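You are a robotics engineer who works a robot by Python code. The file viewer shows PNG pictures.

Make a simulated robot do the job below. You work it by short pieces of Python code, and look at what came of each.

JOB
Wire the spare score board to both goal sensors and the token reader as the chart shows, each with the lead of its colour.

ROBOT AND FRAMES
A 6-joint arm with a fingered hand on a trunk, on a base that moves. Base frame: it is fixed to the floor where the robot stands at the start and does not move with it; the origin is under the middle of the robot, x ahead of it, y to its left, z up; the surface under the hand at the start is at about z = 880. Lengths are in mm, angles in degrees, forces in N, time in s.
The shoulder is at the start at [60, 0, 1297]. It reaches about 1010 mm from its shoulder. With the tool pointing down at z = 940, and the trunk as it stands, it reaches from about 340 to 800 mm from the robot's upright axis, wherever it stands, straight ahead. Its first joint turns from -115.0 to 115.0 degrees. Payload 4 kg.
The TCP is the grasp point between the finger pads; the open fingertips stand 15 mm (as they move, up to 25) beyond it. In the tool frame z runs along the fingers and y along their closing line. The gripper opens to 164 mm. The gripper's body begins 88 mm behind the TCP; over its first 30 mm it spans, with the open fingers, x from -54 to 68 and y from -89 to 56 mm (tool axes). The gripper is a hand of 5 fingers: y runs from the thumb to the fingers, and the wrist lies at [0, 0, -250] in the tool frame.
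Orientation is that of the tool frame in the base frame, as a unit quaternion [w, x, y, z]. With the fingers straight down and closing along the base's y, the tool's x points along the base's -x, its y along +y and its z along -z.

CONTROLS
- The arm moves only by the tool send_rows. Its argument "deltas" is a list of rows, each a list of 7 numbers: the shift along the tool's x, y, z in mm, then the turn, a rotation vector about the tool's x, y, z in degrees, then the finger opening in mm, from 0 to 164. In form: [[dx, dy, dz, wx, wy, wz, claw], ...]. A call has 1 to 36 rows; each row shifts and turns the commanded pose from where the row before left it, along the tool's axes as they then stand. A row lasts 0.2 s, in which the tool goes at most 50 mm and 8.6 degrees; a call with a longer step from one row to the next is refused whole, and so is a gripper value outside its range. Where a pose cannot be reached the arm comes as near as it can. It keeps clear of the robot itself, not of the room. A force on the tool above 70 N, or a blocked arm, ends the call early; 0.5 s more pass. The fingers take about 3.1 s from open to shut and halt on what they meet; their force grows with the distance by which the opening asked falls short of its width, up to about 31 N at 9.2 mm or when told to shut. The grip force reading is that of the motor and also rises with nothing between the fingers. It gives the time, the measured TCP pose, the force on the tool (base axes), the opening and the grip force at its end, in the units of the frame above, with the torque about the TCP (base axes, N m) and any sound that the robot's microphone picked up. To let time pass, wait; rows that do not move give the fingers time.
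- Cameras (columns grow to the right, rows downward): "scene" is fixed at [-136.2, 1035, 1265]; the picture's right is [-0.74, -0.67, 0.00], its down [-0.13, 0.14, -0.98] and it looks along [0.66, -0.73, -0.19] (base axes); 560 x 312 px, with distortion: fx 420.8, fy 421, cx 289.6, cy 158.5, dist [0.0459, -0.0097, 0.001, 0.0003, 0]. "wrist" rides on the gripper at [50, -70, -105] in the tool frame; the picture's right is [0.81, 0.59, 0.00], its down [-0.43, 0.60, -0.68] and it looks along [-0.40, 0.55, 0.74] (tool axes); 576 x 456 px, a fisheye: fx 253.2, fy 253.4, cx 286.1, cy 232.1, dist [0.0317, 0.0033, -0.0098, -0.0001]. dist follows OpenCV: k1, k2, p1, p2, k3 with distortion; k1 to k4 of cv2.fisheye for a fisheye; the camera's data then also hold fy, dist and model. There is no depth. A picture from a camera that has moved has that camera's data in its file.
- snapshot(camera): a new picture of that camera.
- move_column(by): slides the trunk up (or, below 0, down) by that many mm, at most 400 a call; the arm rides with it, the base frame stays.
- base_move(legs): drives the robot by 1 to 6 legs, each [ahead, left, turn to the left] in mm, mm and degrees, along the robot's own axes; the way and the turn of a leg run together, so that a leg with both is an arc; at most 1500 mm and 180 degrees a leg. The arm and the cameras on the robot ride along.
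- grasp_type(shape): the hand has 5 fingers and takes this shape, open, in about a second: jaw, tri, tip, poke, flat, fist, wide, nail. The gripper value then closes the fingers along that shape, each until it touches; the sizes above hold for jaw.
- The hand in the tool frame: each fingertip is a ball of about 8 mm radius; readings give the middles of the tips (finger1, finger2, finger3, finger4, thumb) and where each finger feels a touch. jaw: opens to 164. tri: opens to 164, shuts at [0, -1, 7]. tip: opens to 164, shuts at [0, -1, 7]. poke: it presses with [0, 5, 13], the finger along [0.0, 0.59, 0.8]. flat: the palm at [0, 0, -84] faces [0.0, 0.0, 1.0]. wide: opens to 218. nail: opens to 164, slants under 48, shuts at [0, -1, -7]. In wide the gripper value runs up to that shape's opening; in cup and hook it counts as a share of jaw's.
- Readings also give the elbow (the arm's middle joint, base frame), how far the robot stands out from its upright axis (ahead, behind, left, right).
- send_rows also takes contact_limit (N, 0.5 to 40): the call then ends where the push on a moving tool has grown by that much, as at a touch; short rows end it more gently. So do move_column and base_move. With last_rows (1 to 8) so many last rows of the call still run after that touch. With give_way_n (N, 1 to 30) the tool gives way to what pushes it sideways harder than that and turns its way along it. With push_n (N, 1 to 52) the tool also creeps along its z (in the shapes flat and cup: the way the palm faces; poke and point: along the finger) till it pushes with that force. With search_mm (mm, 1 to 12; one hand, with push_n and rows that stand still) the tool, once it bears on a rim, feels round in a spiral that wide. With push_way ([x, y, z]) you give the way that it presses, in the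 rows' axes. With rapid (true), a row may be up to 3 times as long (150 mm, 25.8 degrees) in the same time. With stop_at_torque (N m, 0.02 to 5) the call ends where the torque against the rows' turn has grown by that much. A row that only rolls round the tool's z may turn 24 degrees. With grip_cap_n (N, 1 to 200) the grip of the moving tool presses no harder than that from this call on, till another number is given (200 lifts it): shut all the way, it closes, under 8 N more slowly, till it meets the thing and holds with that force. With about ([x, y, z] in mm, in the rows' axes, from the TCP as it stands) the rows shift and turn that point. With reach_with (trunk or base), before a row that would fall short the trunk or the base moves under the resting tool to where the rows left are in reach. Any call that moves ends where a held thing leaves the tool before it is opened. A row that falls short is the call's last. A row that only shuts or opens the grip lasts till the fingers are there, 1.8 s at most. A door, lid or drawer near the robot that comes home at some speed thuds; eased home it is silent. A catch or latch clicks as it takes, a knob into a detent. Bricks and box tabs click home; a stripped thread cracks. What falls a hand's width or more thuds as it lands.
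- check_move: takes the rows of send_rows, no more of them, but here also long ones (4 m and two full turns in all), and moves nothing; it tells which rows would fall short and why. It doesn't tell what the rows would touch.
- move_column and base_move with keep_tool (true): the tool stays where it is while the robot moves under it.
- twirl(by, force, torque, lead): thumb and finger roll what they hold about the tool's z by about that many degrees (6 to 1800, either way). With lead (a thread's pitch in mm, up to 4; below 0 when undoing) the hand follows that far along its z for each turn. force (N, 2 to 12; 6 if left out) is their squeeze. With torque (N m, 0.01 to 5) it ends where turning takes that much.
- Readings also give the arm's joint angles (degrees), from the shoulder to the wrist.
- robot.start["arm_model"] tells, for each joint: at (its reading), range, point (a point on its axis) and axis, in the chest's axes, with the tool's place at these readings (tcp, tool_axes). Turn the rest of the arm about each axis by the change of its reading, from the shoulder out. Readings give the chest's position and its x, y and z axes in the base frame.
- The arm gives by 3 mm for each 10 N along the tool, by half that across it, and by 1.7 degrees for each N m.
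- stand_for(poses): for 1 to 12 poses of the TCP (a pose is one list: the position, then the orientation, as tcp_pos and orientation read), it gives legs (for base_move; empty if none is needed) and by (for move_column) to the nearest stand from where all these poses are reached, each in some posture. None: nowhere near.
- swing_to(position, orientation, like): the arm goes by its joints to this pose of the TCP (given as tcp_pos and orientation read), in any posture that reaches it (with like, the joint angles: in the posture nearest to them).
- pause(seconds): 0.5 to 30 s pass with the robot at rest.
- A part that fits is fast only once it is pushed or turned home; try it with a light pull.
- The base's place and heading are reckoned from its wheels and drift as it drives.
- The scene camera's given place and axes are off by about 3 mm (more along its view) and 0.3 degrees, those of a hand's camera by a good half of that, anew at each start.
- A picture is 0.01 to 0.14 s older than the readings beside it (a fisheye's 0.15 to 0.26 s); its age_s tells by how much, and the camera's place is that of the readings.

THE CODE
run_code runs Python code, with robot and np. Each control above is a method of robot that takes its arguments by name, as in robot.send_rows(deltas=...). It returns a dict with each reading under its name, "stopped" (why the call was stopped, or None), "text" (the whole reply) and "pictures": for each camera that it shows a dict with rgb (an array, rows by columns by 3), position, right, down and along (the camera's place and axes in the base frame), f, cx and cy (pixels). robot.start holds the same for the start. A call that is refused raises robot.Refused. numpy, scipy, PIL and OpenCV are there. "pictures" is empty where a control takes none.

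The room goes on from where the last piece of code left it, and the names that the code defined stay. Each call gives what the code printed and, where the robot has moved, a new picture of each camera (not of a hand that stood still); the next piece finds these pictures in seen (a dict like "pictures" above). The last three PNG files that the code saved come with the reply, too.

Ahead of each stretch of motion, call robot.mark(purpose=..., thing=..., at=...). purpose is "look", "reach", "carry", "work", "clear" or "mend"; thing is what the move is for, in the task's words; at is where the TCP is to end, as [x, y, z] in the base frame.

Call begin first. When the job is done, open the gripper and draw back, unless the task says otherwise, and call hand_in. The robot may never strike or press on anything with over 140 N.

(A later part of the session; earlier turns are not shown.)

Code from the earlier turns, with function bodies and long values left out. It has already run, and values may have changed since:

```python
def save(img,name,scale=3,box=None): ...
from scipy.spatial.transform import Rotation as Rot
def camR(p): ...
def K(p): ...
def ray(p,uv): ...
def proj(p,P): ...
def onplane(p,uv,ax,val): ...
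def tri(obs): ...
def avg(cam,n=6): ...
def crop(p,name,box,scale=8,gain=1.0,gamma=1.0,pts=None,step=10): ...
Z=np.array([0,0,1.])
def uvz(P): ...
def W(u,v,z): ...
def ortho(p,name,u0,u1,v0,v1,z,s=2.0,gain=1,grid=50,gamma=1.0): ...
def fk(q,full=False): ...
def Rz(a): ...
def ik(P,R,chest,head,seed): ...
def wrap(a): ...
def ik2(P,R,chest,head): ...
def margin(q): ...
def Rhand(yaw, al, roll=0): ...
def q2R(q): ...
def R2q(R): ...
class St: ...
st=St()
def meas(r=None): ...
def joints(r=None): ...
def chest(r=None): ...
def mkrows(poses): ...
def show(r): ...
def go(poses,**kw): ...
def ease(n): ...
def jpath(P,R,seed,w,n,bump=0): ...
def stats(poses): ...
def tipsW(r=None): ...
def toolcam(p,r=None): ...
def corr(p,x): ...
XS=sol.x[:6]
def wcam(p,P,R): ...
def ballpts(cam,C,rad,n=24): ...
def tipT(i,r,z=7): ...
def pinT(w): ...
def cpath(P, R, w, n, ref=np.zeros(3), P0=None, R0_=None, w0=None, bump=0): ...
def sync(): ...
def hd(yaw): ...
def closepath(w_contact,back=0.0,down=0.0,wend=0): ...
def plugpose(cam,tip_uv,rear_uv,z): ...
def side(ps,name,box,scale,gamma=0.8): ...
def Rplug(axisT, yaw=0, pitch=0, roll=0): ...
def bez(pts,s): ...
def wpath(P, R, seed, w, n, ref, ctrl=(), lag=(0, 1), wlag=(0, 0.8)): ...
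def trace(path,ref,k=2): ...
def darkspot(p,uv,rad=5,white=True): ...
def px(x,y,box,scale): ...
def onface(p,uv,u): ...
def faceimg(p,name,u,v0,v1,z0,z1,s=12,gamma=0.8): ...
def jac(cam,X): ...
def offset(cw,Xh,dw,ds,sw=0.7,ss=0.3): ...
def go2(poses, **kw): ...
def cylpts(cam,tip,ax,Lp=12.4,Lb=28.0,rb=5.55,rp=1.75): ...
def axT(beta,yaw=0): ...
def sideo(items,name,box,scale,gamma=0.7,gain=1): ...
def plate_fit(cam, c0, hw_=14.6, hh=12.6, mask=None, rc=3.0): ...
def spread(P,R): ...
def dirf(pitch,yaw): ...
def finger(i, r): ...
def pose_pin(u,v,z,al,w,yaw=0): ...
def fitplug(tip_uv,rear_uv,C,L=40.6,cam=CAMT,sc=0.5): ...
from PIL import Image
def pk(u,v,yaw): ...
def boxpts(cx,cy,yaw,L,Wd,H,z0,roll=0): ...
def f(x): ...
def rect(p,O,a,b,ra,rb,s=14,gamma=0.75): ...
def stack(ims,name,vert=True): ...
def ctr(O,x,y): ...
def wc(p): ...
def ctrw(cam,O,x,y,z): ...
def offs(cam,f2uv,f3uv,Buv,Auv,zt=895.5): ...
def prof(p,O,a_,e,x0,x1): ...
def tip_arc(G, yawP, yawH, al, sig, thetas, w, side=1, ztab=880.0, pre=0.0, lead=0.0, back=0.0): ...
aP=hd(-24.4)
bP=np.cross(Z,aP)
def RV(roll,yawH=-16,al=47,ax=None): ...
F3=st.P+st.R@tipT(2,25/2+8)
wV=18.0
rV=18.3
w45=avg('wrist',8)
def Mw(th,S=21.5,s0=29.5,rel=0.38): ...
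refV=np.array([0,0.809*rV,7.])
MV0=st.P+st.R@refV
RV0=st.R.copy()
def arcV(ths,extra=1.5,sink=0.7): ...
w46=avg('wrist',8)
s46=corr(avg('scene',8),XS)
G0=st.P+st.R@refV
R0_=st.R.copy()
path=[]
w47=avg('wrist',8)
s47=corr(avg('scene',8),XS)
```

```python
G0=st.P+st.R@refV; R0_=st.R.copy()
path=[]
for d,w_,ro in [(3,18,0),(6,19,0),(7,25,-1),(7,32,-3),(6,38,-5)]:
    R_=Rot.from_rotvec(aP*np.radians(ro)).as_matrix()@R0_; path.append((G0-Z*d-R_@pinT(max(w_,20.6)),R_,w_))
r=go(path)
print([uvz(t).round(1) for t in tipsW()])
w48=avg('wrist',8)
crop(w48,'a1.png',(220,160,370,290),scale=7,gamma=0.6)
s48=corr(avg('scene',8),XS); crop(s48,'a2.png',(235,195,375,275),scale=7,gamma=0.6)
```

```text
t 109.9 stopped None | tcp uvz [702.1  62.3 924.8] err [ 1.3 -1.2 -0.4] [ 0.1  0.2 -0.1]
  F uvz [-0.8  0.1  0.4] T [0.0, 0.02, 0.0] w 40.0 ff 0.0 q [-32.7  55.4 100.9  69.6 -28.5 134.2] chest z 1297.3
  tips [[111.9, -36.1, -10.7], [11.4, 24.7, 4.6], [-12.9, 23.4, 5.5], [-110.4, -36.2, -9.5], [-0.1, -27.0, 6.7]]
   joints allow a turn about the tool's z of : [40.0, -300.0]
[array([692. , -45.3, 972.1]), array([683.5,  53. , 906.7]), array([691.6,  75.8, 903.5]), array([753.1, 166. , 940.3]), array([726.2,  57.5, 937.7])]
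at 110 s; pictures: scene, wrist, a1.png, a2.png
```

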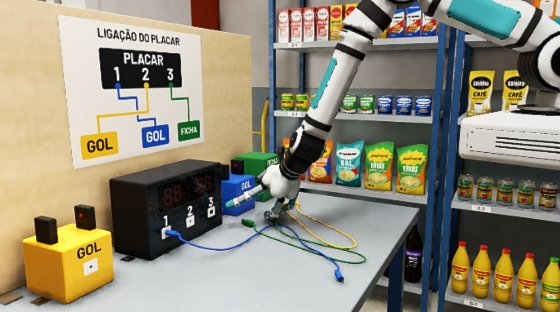

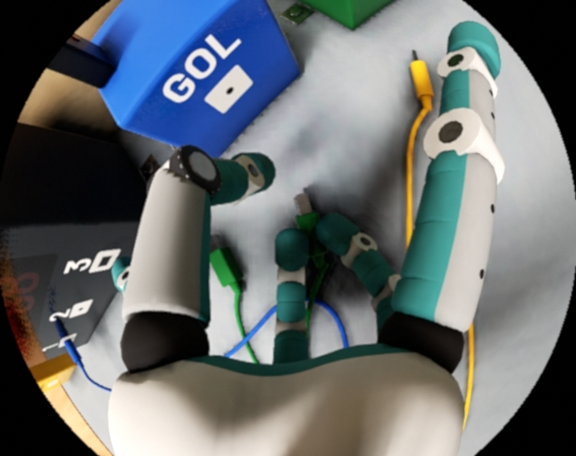

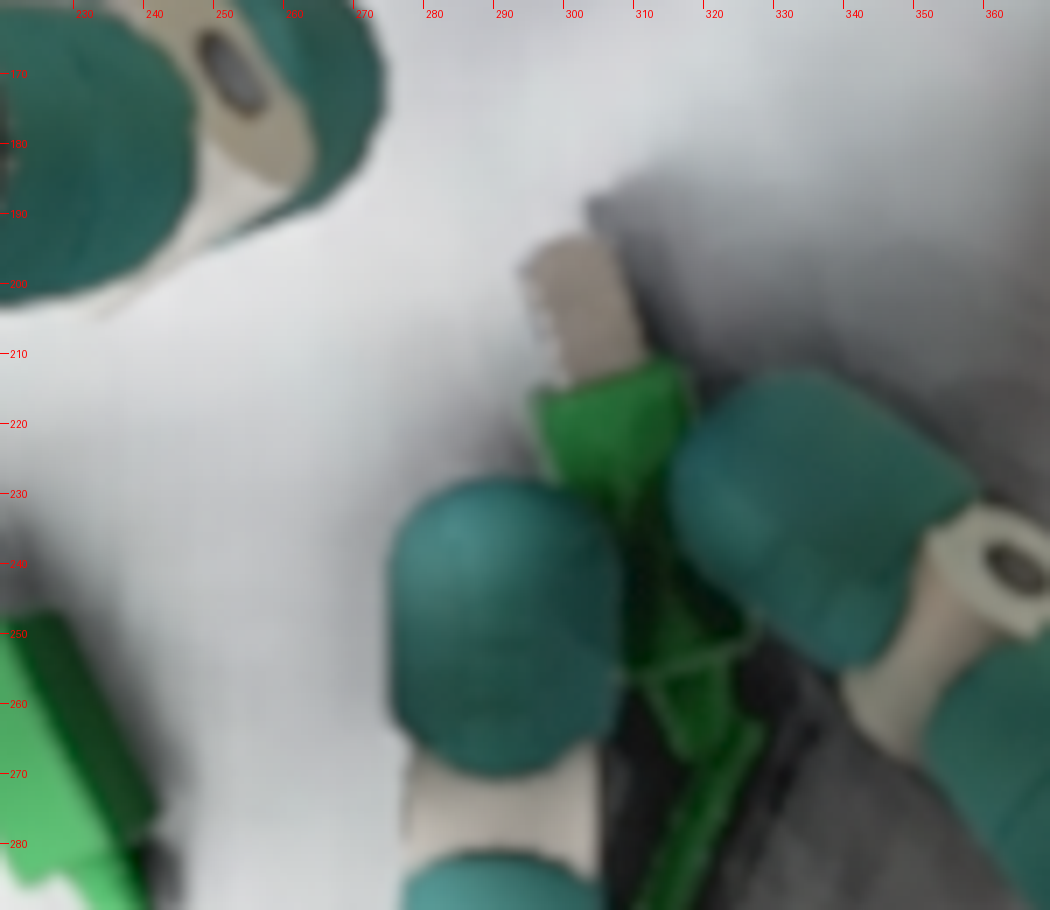

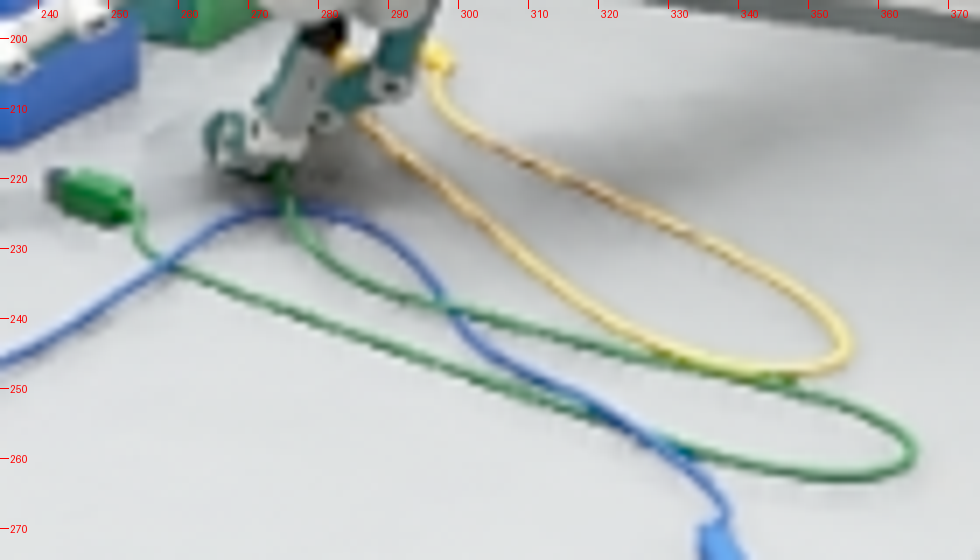

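```python
r=robot.pause(seconds=0.6); st.r=r; show(r)
w49=avg('wrist',8)
crop(w49,'a1.png',(250,170,370,290),scale=8,gamma=0.5)
s49=corr(avg('scene',10),XS); crop(s49,'a2.png',(250,195,300,235),scale=20,gamma=0.5)
```

```text
t 110.6 stopped None | tcp uvz [702.   62.1 925. ] err [ 1.2 -1.4 -0.2] [ 0.2  0.1 -0.1]
  F uvz [-0.2 -0.9  0.1] T [0.0, 0.03, 0.01] w 37.3 ff 0.2 q [-32.7  55.4 100.9  69.6 -28.5 134.3] chest z 1297.3
  tips [[111.9, -36.1, -10.7], [16.0, 22.9, 6.8], [-16.1, 22.0, 6.8], [-110.4, -36.2, -9.5], [-0.1, -27.0, 6.7]]
   mean force : [0.22, 0.15, 0.01]
at 111 s; pictures: scene, wrist, a1.png, a2.png
```

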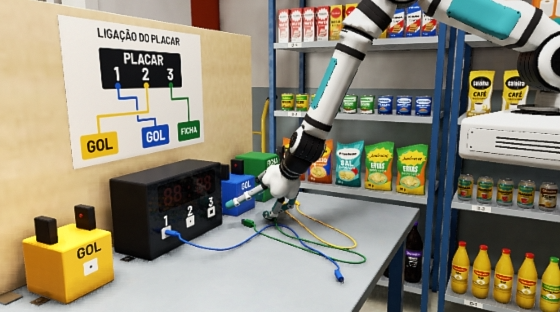

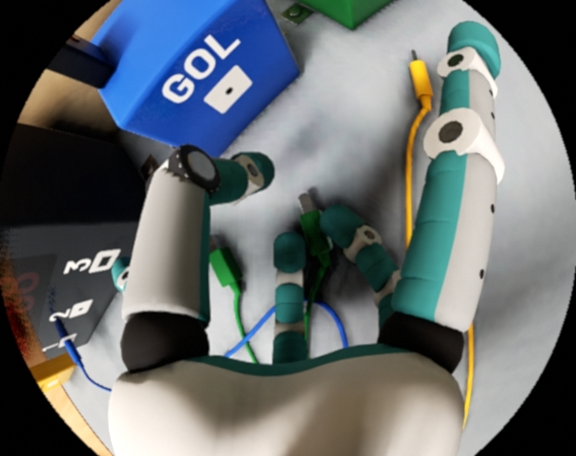

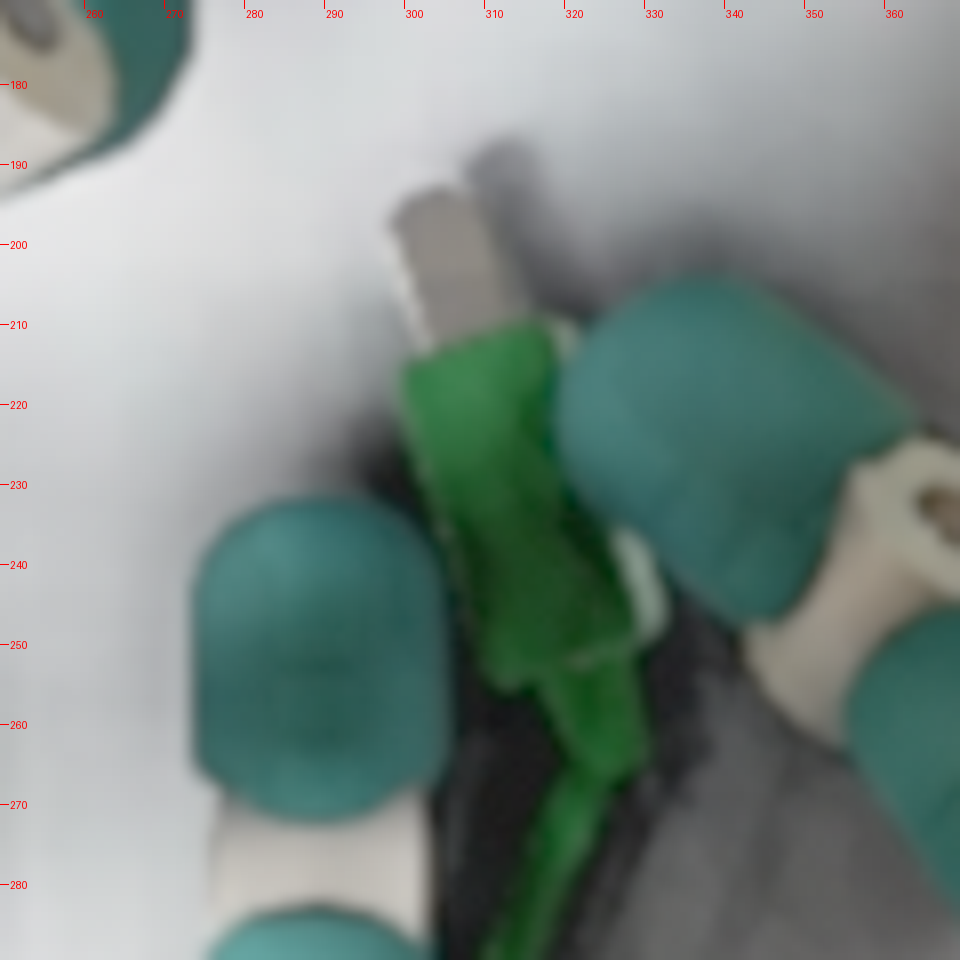

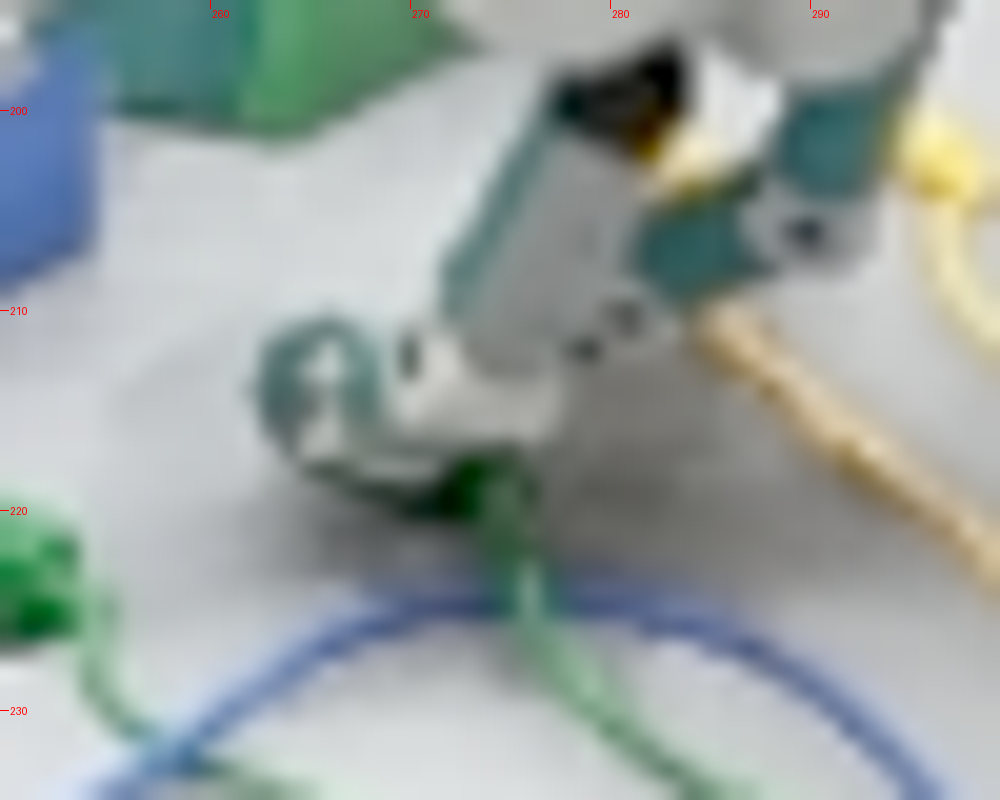

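```python
def f3cam(cam,i=2):
    T_=tipsW(); uv=proj(cam,T_[i])[0]; return uv
print(f3cam(w49),f3cam(w49,1))
T_=tipsW(); f3=onplane(w49,[f3cam(w49)+np.array([1.6,0.3])],2,T_[2][2])[0]
Aq=onplane(w49,[(300,215),(318,209),(310,256),(329,250)],2,896); d=uvz(Aq[0]+Aq[1]-Aq[2]-Aq[3]); yA_=np.degrees(np.arctan2(d[1],d[0]))
aP=hd(yA_); bP=np.cross(Z,aP); la=(f3-Aq.mean(0))@bP; ax_=(f3-Aq.mean(0))@aP
print('yaw',yA_,uvz(Aq.mean(0)).round(1),'f3 lat',la,'ax',ax_,'z',T_[2][2])
F3=st.P+st.R@tipT(2,38/2+8); F3t=F3+bP*(15.8-la)+aP*(-2-ax_)+Z*(898.5-T_[2][2])
R0_=st.R.copy(); R1=RV(-24.5,yawH=-20); rv=Rot.from_matrix(R1@R0_.T).as_rotvec(); path=[]
for s_,w_,k in [(0.2,38,0.3),(0.5,35,0.6),(0.8,30,0.85),(0.97,24,1),(1,18,1)]:
    R_=Rot.from_rotvec(rv*s_).as_matrix()@R0_; r_=max(w_/2+8,rV)
    path.append((F3+(F3t-F3)*k+bP*2.0*np.sin(np.pi*s_*0.85)-R_@tipT(2,r_),R_,w_))
for P_,R_,w_ in path:
    q=ik(P_,R_,*chest(),joints())[0]; r_=max(w_/2+8,rV)
    print(q.round(0),'f4',uvz(P_+R_@tipT(3,119,-11)).round(0),'f2',uvz(P_+R_@tipT(1,r_)).round(1),'f3',uvz(P_+R_@tipT(2,r_)).round(1))
robot.mark(purpose='mend',thing='green lead plug, tip it onto its broad side',at=[float(x) for x in path[-1][0]])
r=go(path)
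path=[(F3t-Z*d-R1@tipT(2,rV),R1,wV) for d in (1,2,3,4,5,6,7,8)]
r=go(path,contact_limit=2.5)
print([uvz(t).round(1) for t in tipsW()])
w50=avg('wrist',8)
crop(w50,'a1.png',(250,170,370,290),scale=8,gamma=0.5)
```

```text
[286.73521505 243.43867133] [332.39076001 221.33081129]
yaw -28.032795370286074 [688.2  61.7 896. ] f3 lat 16.32664321010073 ax -2.744541333354062 z 903.217278234271
[-34.  57.  98.  78. -31. 126.] f4 [755. 172. 934.] f2 [684.9  49.9 908.2] f3 [693.8  79.8 902. ]
[-36.  58.  95.  88. -34. 115.] f4 [758. 174. 922.] f2 [685.6  52.9 908.9] f3 [694.3  80.3 900.6]
[-37.  61.  91.  96. -39. 107.] f4 [759. 175. 910.] f2 [686.3  56.  909.1] f3 [694.3  79.9 899.4]
[-38.  62.  89.  99. -42. 103.] f4 [759. 175. 901.] f2 [687.   58.9 908.1] f3 [694.1  79.2 898.7]
[-38.  62.  89. 100. -42. 102.] f4 [758. 176. 899.] f2 [687.5  60.6 907.5] f3 [694.   79.1 898.7]
t 112.1 stopped None | tcp uvz [699.9  73.2 915.1] err [ 0.6 -0.  -1.5] [ 0.2  0.1 -0.1]
  F uvz [ 0.4 -1.4  0.2] T [0.02, -0.03, -0.01] w 21.9 ff 5.8 q [-38.3  61.7  89.4  99.6 -41.7 102.7] chest z 1297.3
  tips [[110.4, -36.3, -8.8], [8.3, 13.5, 5.3], [-9.5, 13.1, 4.8], [-109.7, -35.5, -8.0], [-0.5, -14.4, 4.2]]
   joints allow a turn about the tool's z of : [70.0, -270.0]
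t 113.8 stopped stopped in row 6: the force on the tool changed by as much as was asked; the commanded pose now lies on the row's line, as far along as the tool got | tcp uvz [698.6  72.8 913.6] err [-0.4  0.3  5. ] [ 0.2 -0.  -0.1]
  F uvz [0.3 0.6 1.7] T [-0.01, 0.04, -0.01] w 17.8 ff 0.0 q [-38.1  62.1  89.3  99.1 -41.6 103.1] chest z 1297.3
  tips [[111.2, -35.9, -8.8], [9.0, 11.6, 5.8], [-10.1, 13.5, 5.5], [-110.7, -34.8, -8.2], [-0.5, -16.9, 6.4]]
   touch : [None, [5.5, 13.5, 15.9], None, None, None]
   joints allow a turn about the tool's z of : [70.0, -270.0]
   stopped in row 6 : the force on the tool changed by as much as was asked; the commanded pose now lies on the row's line, as far along as the tool got
[array([689.9, -19.1, 985.8]), array([689.3,  62.2, 906.4]), array([693.3,  78.9, 897.8]), array([756.3, 172. , 894.5]), array([715.7,  69.8, 918.7])]
at 114 s; pictures: scene, wrist, a1.png
```

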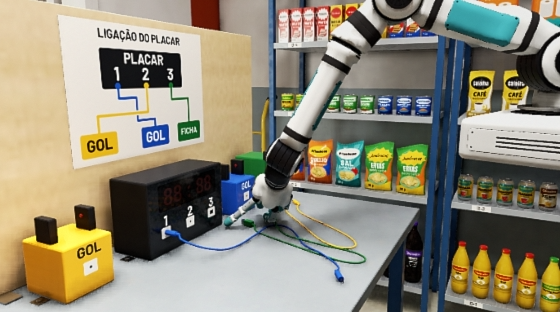

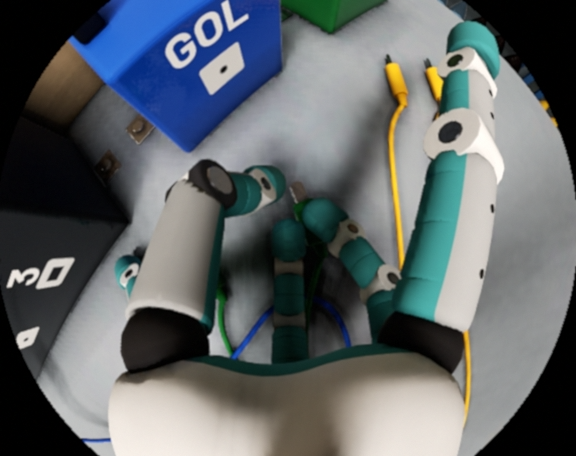

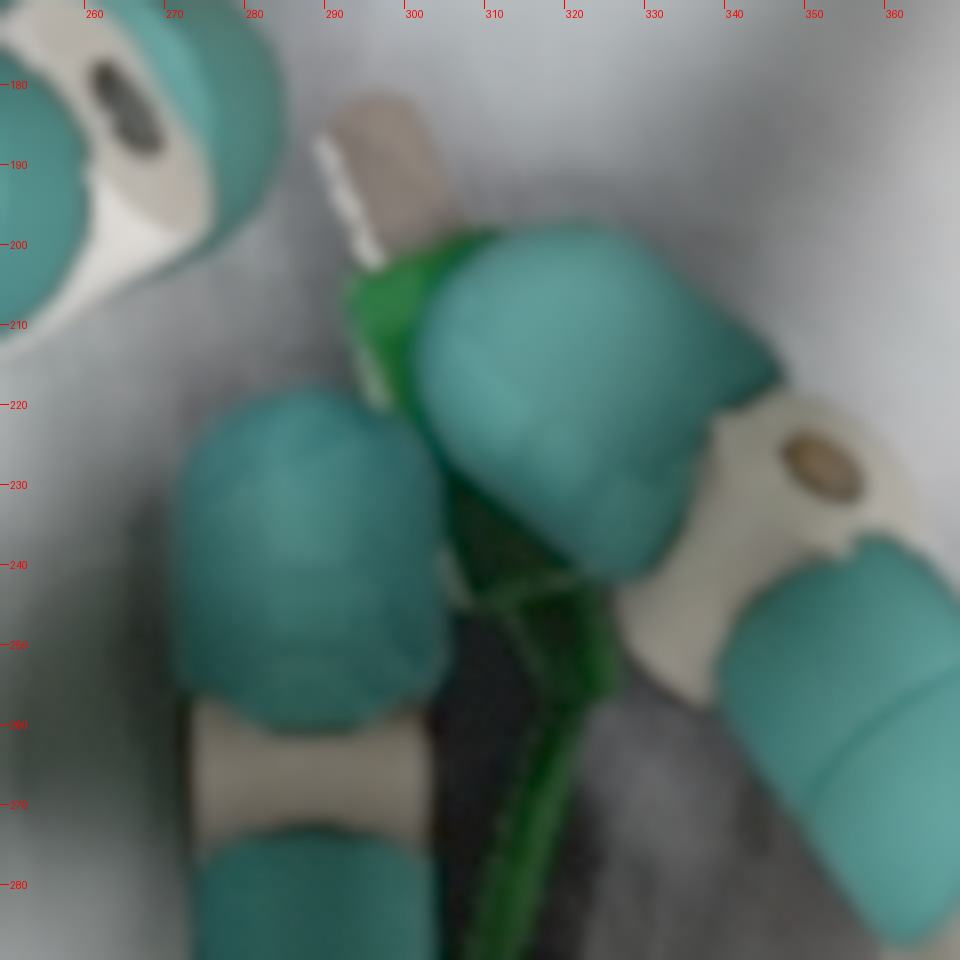

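```python
MV0=st.P+st.R@refV; RV0=st.R.copy()
path=[(st.P-Z*1.2,st.R,wV)]+arcV([4,10,17,24,30],extra=1.5,sink=1.8)
r=go(path)
print([uvz(t).round(1) for t in tipsW()])
w51=robot.snapshot(camera='wrist')['pictures']['wrist']; w51b=avg('wrist',6)
crop(w51,'t.png',(250,160,370,290),scale=5,gamma=0.5); i1=Image.open('t.png').copy()
crop(w51b,'t.png',(250,160,370,290),scale=5,gamma=0.5); stack([i1,Image.open('t.png').copy()],'a1.png',False)
s51=corr(avg('scene',8),XS); crop(s51,'a2.png',(235,195,375,275),scale=7,gamma=0.6)
```

```text
t 115.5 stopped None | tcp uvz [692.3  57.  915.1] err [ 1.2 -1.9 -0.9] [-0.   0.3 -0.1]
  F uvz [ 0.3 -2.3  5.1] T [-0.07, -0.02, 0.01] w 17.1 ff 0.1 q [-32.7  56.  101.9  69.1 -29.5 140.3] chest z 1296.1
  tips [[112.6, -37.3, -11.2], [12.4, 14.1, 7.0], [-9.5, 11.7, 6.9], [-110.7, -34.8, -8.2], [-0.5, -16.9, 6.4]]
   touch : [None, [9.0, 15.0, 17.2], [-5.4, 13.7, 15.2], None, None]
   joints allow a turn about the tool's z of : [30.0, -310.0]
[array([674. , -52.2, 959.2]), array([682.1,  46. , 901.8]), array([691.3,  66.1, 901.3]), array([750.4, 156.1, 933.4]), array([708.6,  52.3, 921.5])]
at 116 s; pictures: scene, wrist, t.png, a1.png, a2.png
```

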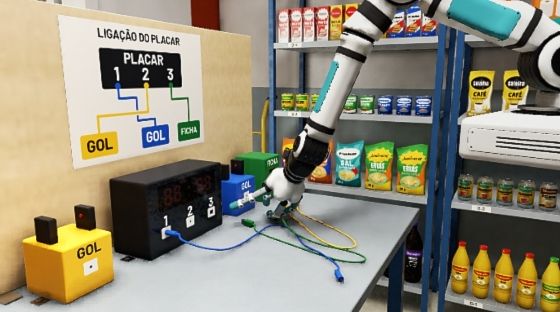

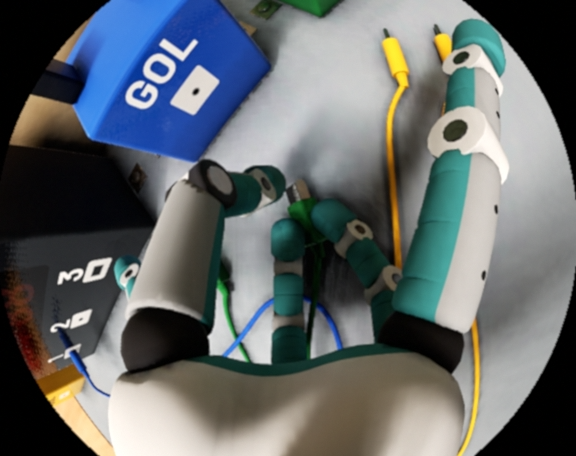

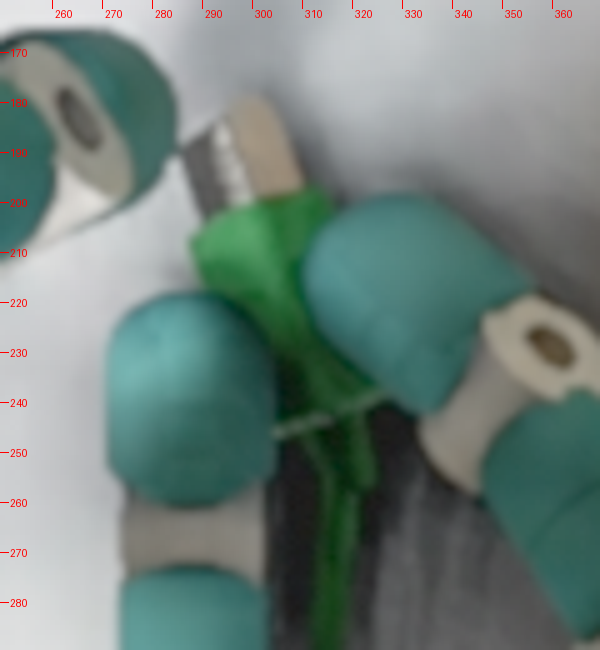

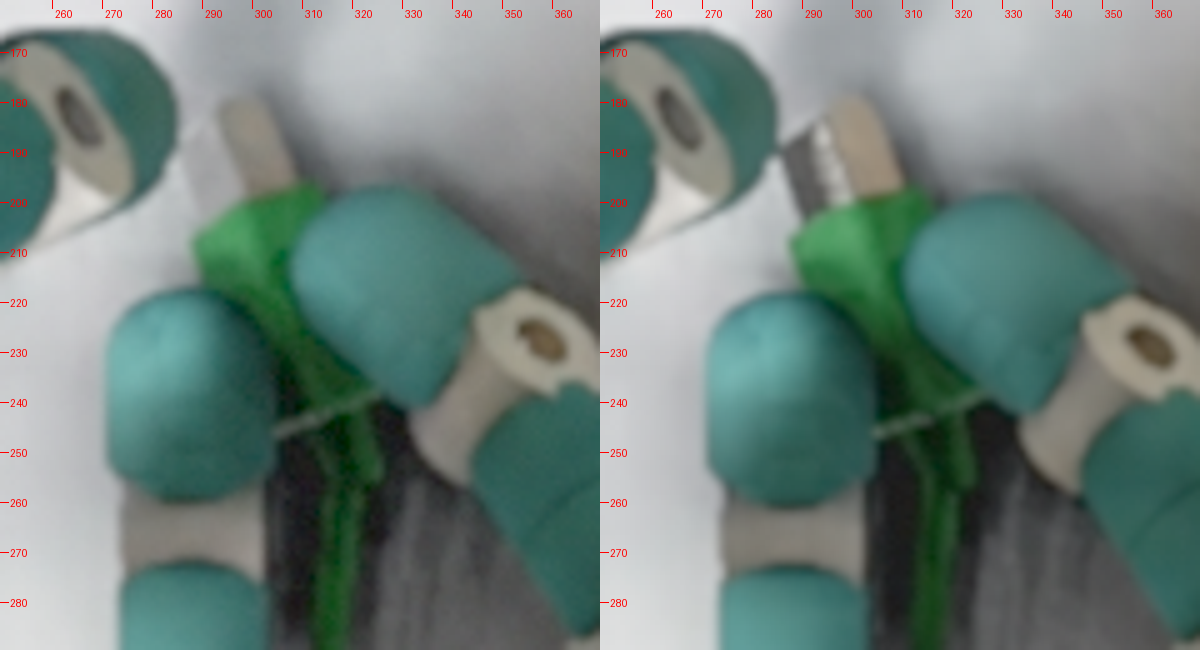

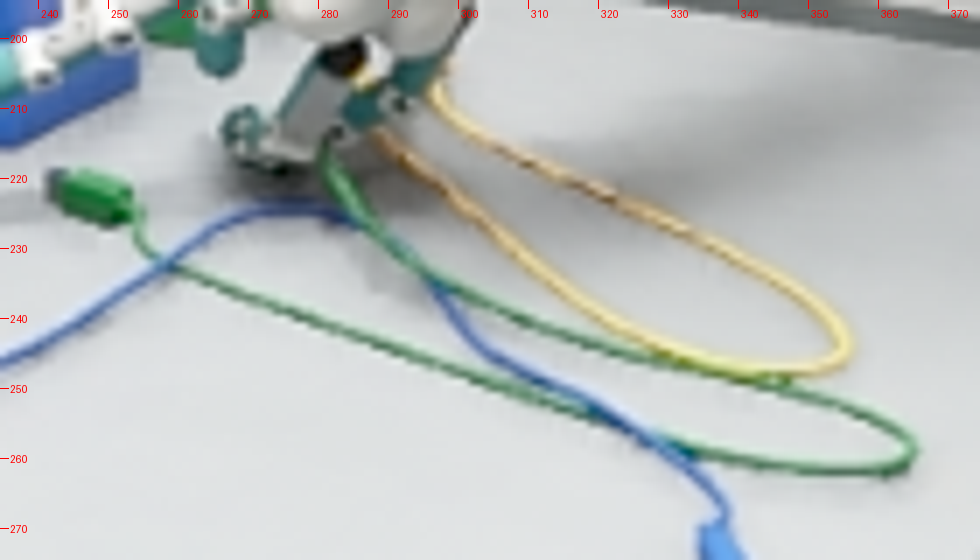

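```python
F3=st.P+st.R@tipT(2,rV); R0_=st.R.copy(); path=[]
for s_,d,w_,ro in [(1.5,0.2,22,0.5),(3.5,0.5,27,1),(6,1,31,1.5),(8.5,1.6,34,2)]:
    R_=Rot.from_rotvec(aP*np.radians(ro)).as_matrix()@R0_; path.append((F3-bP*s_-Z*d-R_@tipT(2,w_/2+8),R_,w_))
r=go(path+[path[-1]])
print([uvz(t).round(1) for t in tipsW()])
w52=robot.snapshot(camera='wrist')['pictures']['wrist']; w52b=avg('wrist',6)
crop(w52,'t.png',(250,160,370,290),scale=5,gamma=0.5); i1=Image.open('t.png').copy()
crop(w52b,'t.png',(250,160,370,290),scale=5,gamma=0.5); stack([i1,Image.open('t.png').copy()],'a1.png',False)
s52=corr(avg('scene',8),XS); crop(s52,'a2.png',(235,195,375,275),scale=7,gamma=0.6)
```

```text
t 117.5 stopped None | tcp uvz [690.9  45.5 921.1] err [ 1.5 -0.6  3.1] [ 0.2 -0.1 -0.3]
  F uvz [0.5 0.7 7.6] T [0.1, 0.04, -0.02] w 35.0 ff 0.0 q [-30.9  54.8 103.9  62.6 -28.8 146.6] chest z 1296.1
  tips [[112.6, -37.3, -11.2], [14.1, 21.5, 7.9], [-14.3, 19.4, 5.4], [-110.7, -34.8, -8.2], [0.9, -24.8, 7.1]]
   touch : [None, None, [-12.5, 27.2, 10.5], None, None]
   joints allow a turn about the tool's z of : [20.0, -320.0]
[array([671.2, -65. , 961.3]), array([675.7,  34.8, 901.6]), array([685.5,  61.6, 903.2]), array([748.7, 143.7, 943.9]), array([712.4,  37.2, 932.6])]
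at 118 s; pictures: scene, wrist, t.png, a1.png, a2.png
```

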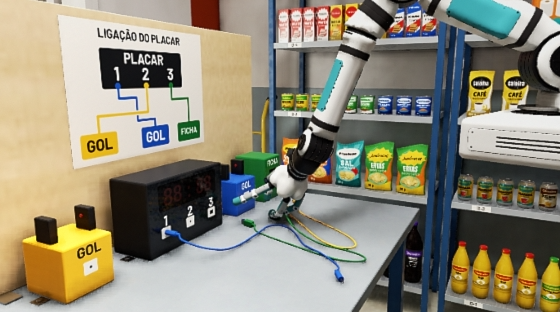

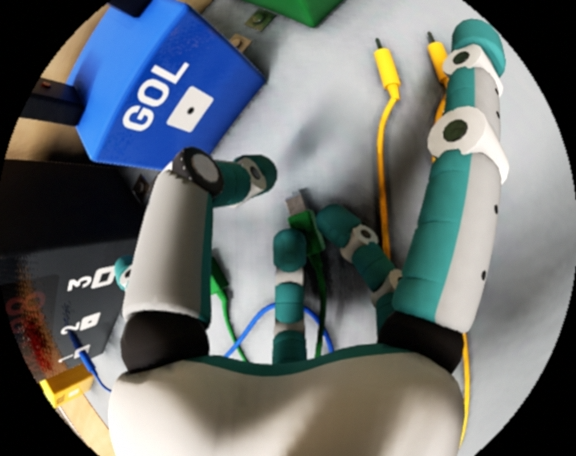

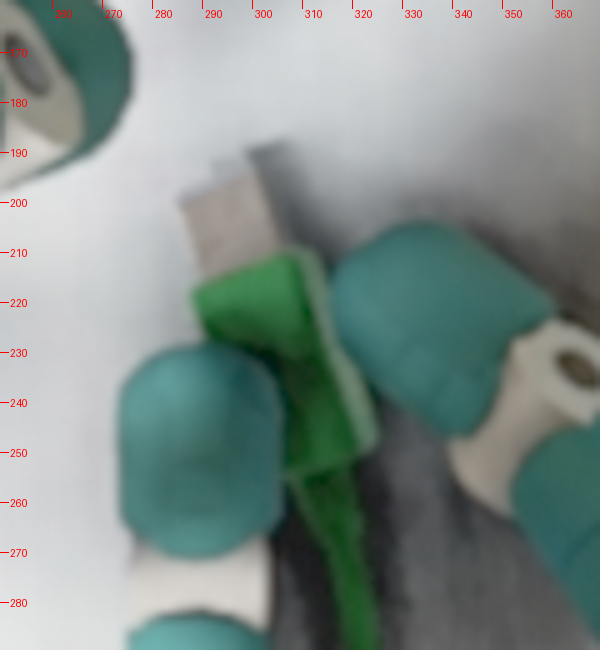

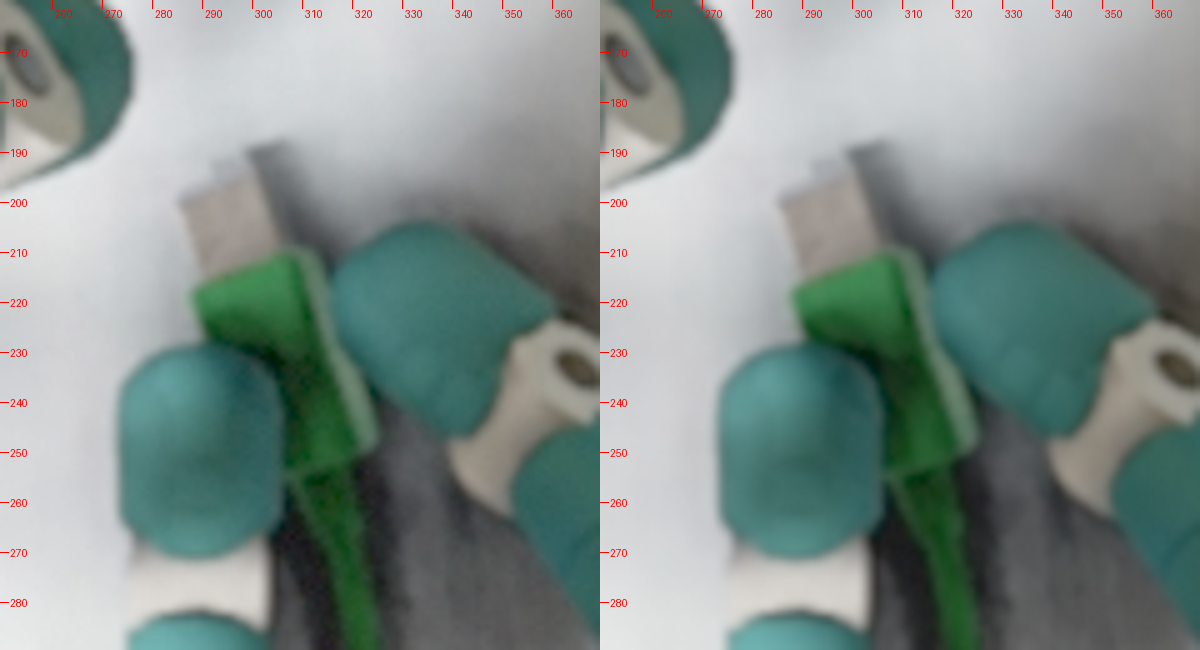

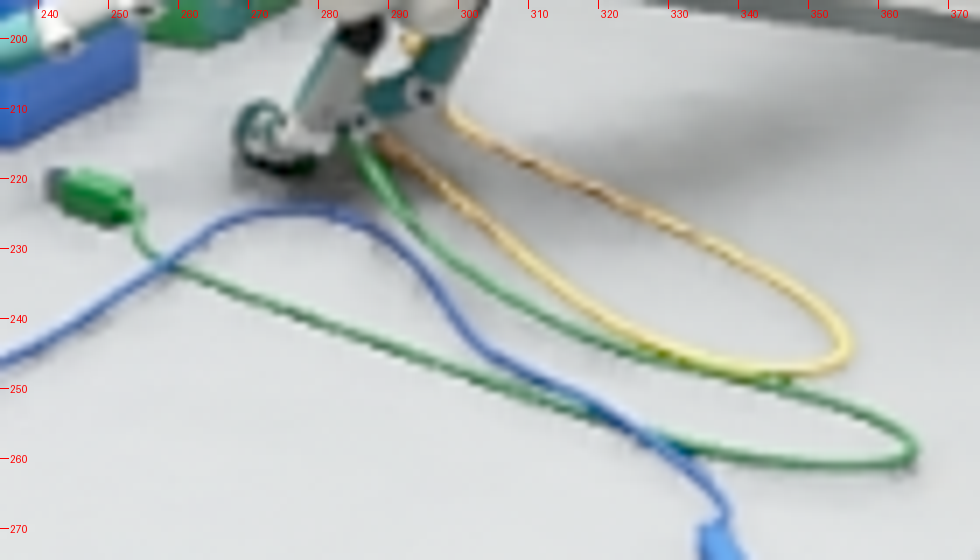

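```python
T_=tipsW(); f3=onplane(w52b,[f3cam(w52b)+np.array([1.6,0.3])],2,T_[2][2])[0]
Aq=onplane(w52b,[(287.5,218),(308,210),(319.3,250.5)],2,892.8); d=uvz(Aq[1]-Aq[2]); yA_=np.degrees(np.arctan2(d[1],d[0]))
aP=hd(yA_); bP=np.cross(Z,aP); Cb=(Aq[0]+Aq[2])/2
print('yaw',round(yA_,1),uvz(Cb).round(1),'width',((Aq[0]-Aq[1])@bP).round(1),'len',np.linalg.norm(d).round(1),'f3',((f3-Cb)@aP).round(1),((f3-Cb)@bP).round(1))
F3c=st.P+st.R@tipT(2,25); O_=F3c-aP*((f3-Cb)@aP)-bP*((f3-Cb)@bP)-Z*17.4
def two(f3_,f2_,al,O=None,a_=None):
    O=O_ if O is None else O; a_=aP if a_ is None else a_; b_=np.cross(Z,a_)
    p3=O+a_*f3_[0]+b_*f3_[1]+Z*f3_[2]; p2=O+a_*f2_[0]+b_*f2_[1]+Z*f2_[2]
    S_=np.linalg.norm(p2-p3); x=(p2-p3)/S_; h=np.cross(Z,x); h/=np.linalg.norm(h); up=np.cross(x,h)
    z=h*np.cos(np.radians(al))-up*np.sin(np.radians(al)); R_=np.array([x,np.cross(z,x),z]).T; w_=2*(S_/2/0.588-8)
    return ((p2+p3)/2-R_@pinT(w_),R_,w_)
F2c=st.P+st.R@tipT(1,25); print('cmd f2',[( (F2c-O_)@e).round(1) for e in (aP,bP,Z)],'f3',[((F3c-O_)@e).round(1) for e in (aP,bP,Z)],'dip',np.degrees(np.arcsin(-st.R[2,2])))
```

```text
yaw -31.3 [681.4  52.3 892.8] width 14.7 len 26.6 f3 -1.8 9.1
cmd f2 [np.float64(3.9), np.float64(-19.7), np.float64(19.3)] f3 [np.float64(-1.8), np.float64(9.1), np.float64(17.4)] dip 47.45492761368477
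at 118 s; pictures: none, as the robot has not moved
```

```python
al=46.5
path=[two((-1.8,9.1,19.3),(2.5,-16.5,21.5),al),two((-1.8,9.1,20.3),(0.5,-12.5,22),al),two((-1.8,9.1,21),(0,-9.8,20.8),al),
      two((-3,12.5,21.3),(0,-9.8,19.7),al),two((-5,16,18),(0,-9.8,19.3),al),two((-6.5,16.8,13),(0,-10,19.3),al)]
for P_,R_,w_ in path: print(ik(P_,R_,*chest(),joints())[0].round(0),round(w_,1))
stats(path)
robot.mark(purpose='reach',thing='green lead plug, change from holding it down to a pinch',at=[float(x) for x in path[-1][0]])
r=go(path[:3]+[path[2]]+path[3:])
print([uvz(t).round(1) for t in tipsW()])
w53=avg('wrist',6)
crop(w53,'a1.png',(250,160,370,290),scale=8,gamma=0.5)
```

```text
[-32.  56. 103.  66. -31. 145.] 28.3
[-33.  56. 102.  72. -32. 143.] 21.1
[-32.  56. 104.  63. -31. 154.] 16.3
[-31.  55. 106.  52. -30. 164.] 22.4
[-32.  56. 104.  61. -30. 150.] 28.7
[-35.  58. 100.  74. -34. 131.] 32.1
n 6 max step 4.6 10.4
Traceback (most recent call last):
  File "code105", line 7, in <module>
    r=go(path[:3]+[path[2]]+path[3:])
  File "code6", line 26, in go
    rows=mkrows(poses); r=robot.send_rows(deltas=rows,**kw); st.r=r
                          ~~~~~~~~~~~~~~~^^^^^^^^^^^^^^^^^^
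Refused: row 7 steps farther than a row can; nothing moved
at 118 s; pictures: scene, wrist
```

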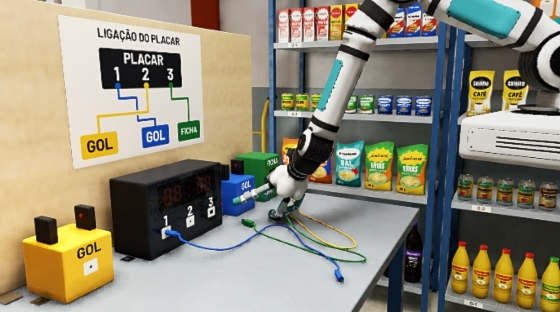

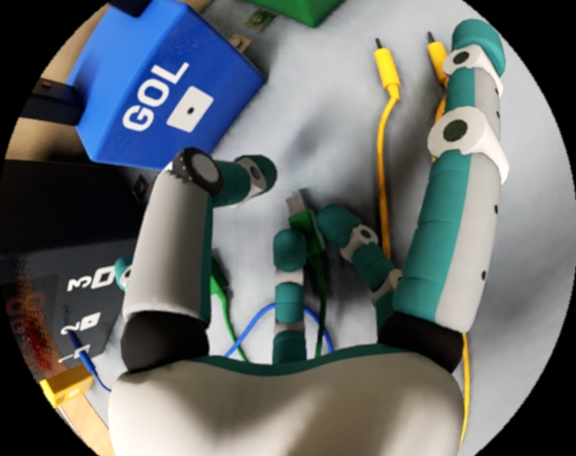

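```python
path=[two(a3,a2,al) for a3,a2 in [((-1.8,9.1,19.3),(2.5,-16.5,21.5)),((-1.8,9.1,20),(0.5,-12.5,21.6)),((-1.8,9.1,20.5),(0,-9.8,20.9)),((-1.8,9.1,20.5),(0,-9.8,20.6)),
   ((-2.8,12.5,20.2),(0,-9.8,20.1)),((-4.5,15.3,18),(0,-9.8,19.6)),((-5.7,16.6,15.5),(0,-10,19.3)),((-6.5,16.8,13),(0,-10,19.3))]]
stats(path)
r=go(path)
print([uvz(t).round(1) for t in tipsW()])
w53=avg('wrist',6)
crop(w53,'a1.png',(250,160,370,290),scale=8,gamma=0.5)
```

```text
n 8 max step 3.5 5.2
t 119.6 stopped None | tcp uvz [690.3  58.  914.7] err [-0.  -1.2 -0.4] [-0.3  0.2 -0.4]
  F uvz [1.  1.1 3.3] T [-0.02, 0.04, 0.03] w 32.0 ff 0.0 q [-34.6  57.5 100.3  74.4 -34.2 130.3] chest z 1296.2
  tips [[109.7, -36.4, -8.4], [15.8, 17.7, 5.9], [-13.5, 20.1, 7.6], [-112.5, -36.9, -10.7], [0.2, -24.4, 6.8]]
   touch : [None, [10.2, 19.0, 15.0], None, None, None]
   joints allow a turn about the tool's z of : [40.0, -300.0]
[array([679.3, -43.3, 970. ]), array([676. ,  42.5, 902.3]), array([684.1,  69.2, 892.8]), array([745. , 163.3, 921.2]), array([712.4,  53.4, 926.2])]
at 120 s; pictures: scene, wrist, a1.png
```

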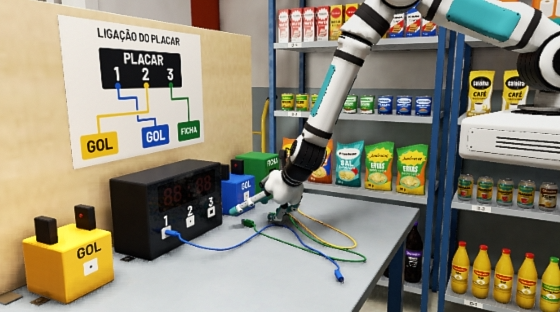

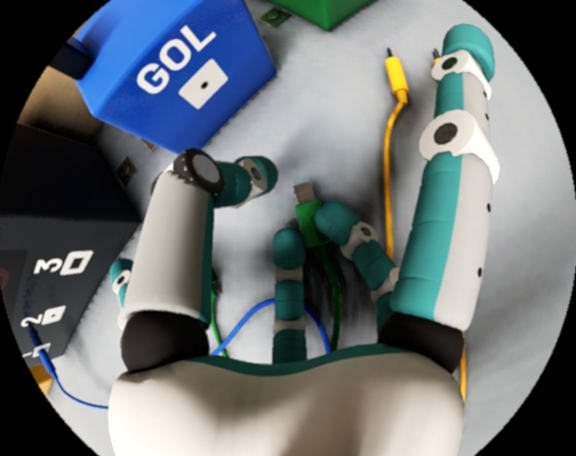

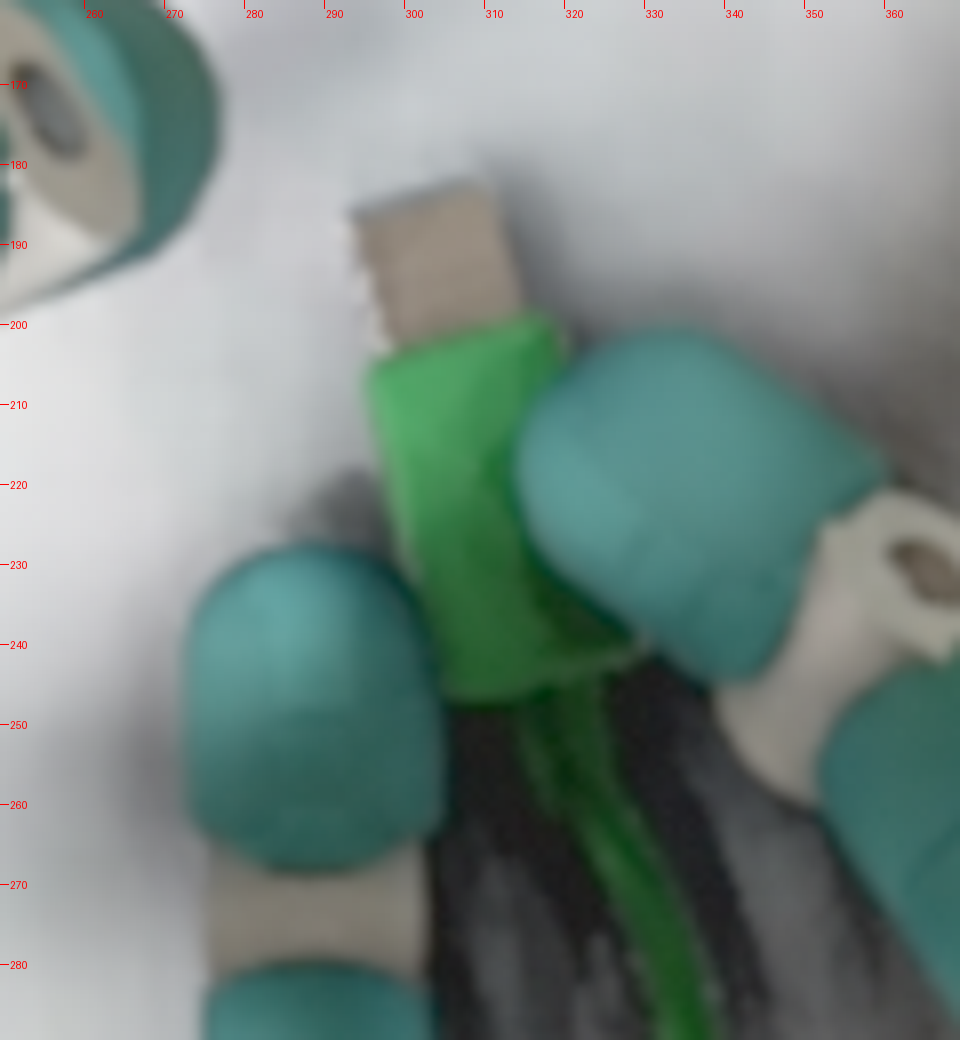

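```python
T_=tipsW(); f3=onplane(w53,[f3cam(w53)+np.array([1.6,0.3])],2,T_[2][2])[0]; f2=onplane(w53,[f3cam(w53,1)+np.array([1.6,0.3])],2,T_[1][2])[0]
Aq=onplane(w53,[(295.3,205),(318,198.3),(305,248),(329.5,241.5)],2,892.5); d=uvz(Aq[0]+Aq[1]-Aq[2]-Aq[3]); yA_=np.degrees(np.arctan2(d[1],d[0]))
aP=hd(yA_); bP=np.cross(Z,aP); Cb=Aq.mean(0)
rel=lambda X:np.array([(X-Cb)@aP,(X-Cb)@bP,X[2]-879.7])
print('yaw',round(yA_,1),uvz(Cb).round(1),'f3',rel(f3).round(1),'f2',rel(f2).round(1))
F3c=st.P+st.R@tipT(2,st.w/2+8); F2c=st.P+st.R@tipT(1,st.w/2+8); k=rel(f3)
O_=F3c-aP*k[0]-bP*k[1]-Z*12.6
print('cmd f2',[((F2c-O_)@e).round(1) for e in (aP,bP,Z)])
```

```text
yaw -30.0 [682.   50.7 892.5] f3 [-7.9 16.1 13.1] f2 [ -1.5 -10.9  22.6]
cmd f2 [np.float64(-2.0), np.float64(-10.8), np.float64(18.9)]
at 120 s; pictures: none, as the robot has not moved
```

```python
path=[two(a3,a2,al) for a3,a2 in [((-7.9,16.1,12.6),(-2.5,-13.5,20.3)),((-7.9,16.1,12.3),(-3.8,-16.5,19.3)),((-7.9,16.1,11.7),(-5.5,-17.8,16.3)),((-7.9,16.1,11),(-7.2,-17.8,13)),((-7.9,16.1,10.2),(-7.9,-17.5,10.2))]]
stats(path)
robot.mark(purpose='reach',thing='green lead plug',at=[float(x) for x in path[-1][0]])
r=go(path)
print([uvz(t).round(1) for t in tipsW()])
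w54=avg('wrist',6)
crop(w54,'a1.png',(250,160,370,290),scale=8,gamma=0.5)
```

```text
n 5 max step 3.1 5.3
t 121.4 stopped None | tcp uvz [687.4  48.8 910.9] err [ 1.1 -1.9 -1.6] [-0.1  0.3 -0.2]
  F uvz [ 0.6  0.  -0.6] T [0.03, 0.0, -0.01] w 40.8 ff 0.0 q [-33.3  57.  101.4  72.4 -32.3 149.3] chest z 1296.2
  tips [[110.5, -36.4, -9.5], [16.8, 22.4, 7.6], [-17.6, 23.1, 7.0], [-112.5, -36.9, -10.7], [0.5, -29.3, 7.6]]
   joints allow a turn about the tool's z of : [20.0, -320.0]
[array([649.1, -56.7, 943. ]), array([669.4,  39.8, 890.1]), array([685.9,  70. , 889.9]), array([761. , 136.2, 943.7]), array([710.1,  35. , 925.4])]
at 121 s; pictures: scene, wrist, a1.png
```

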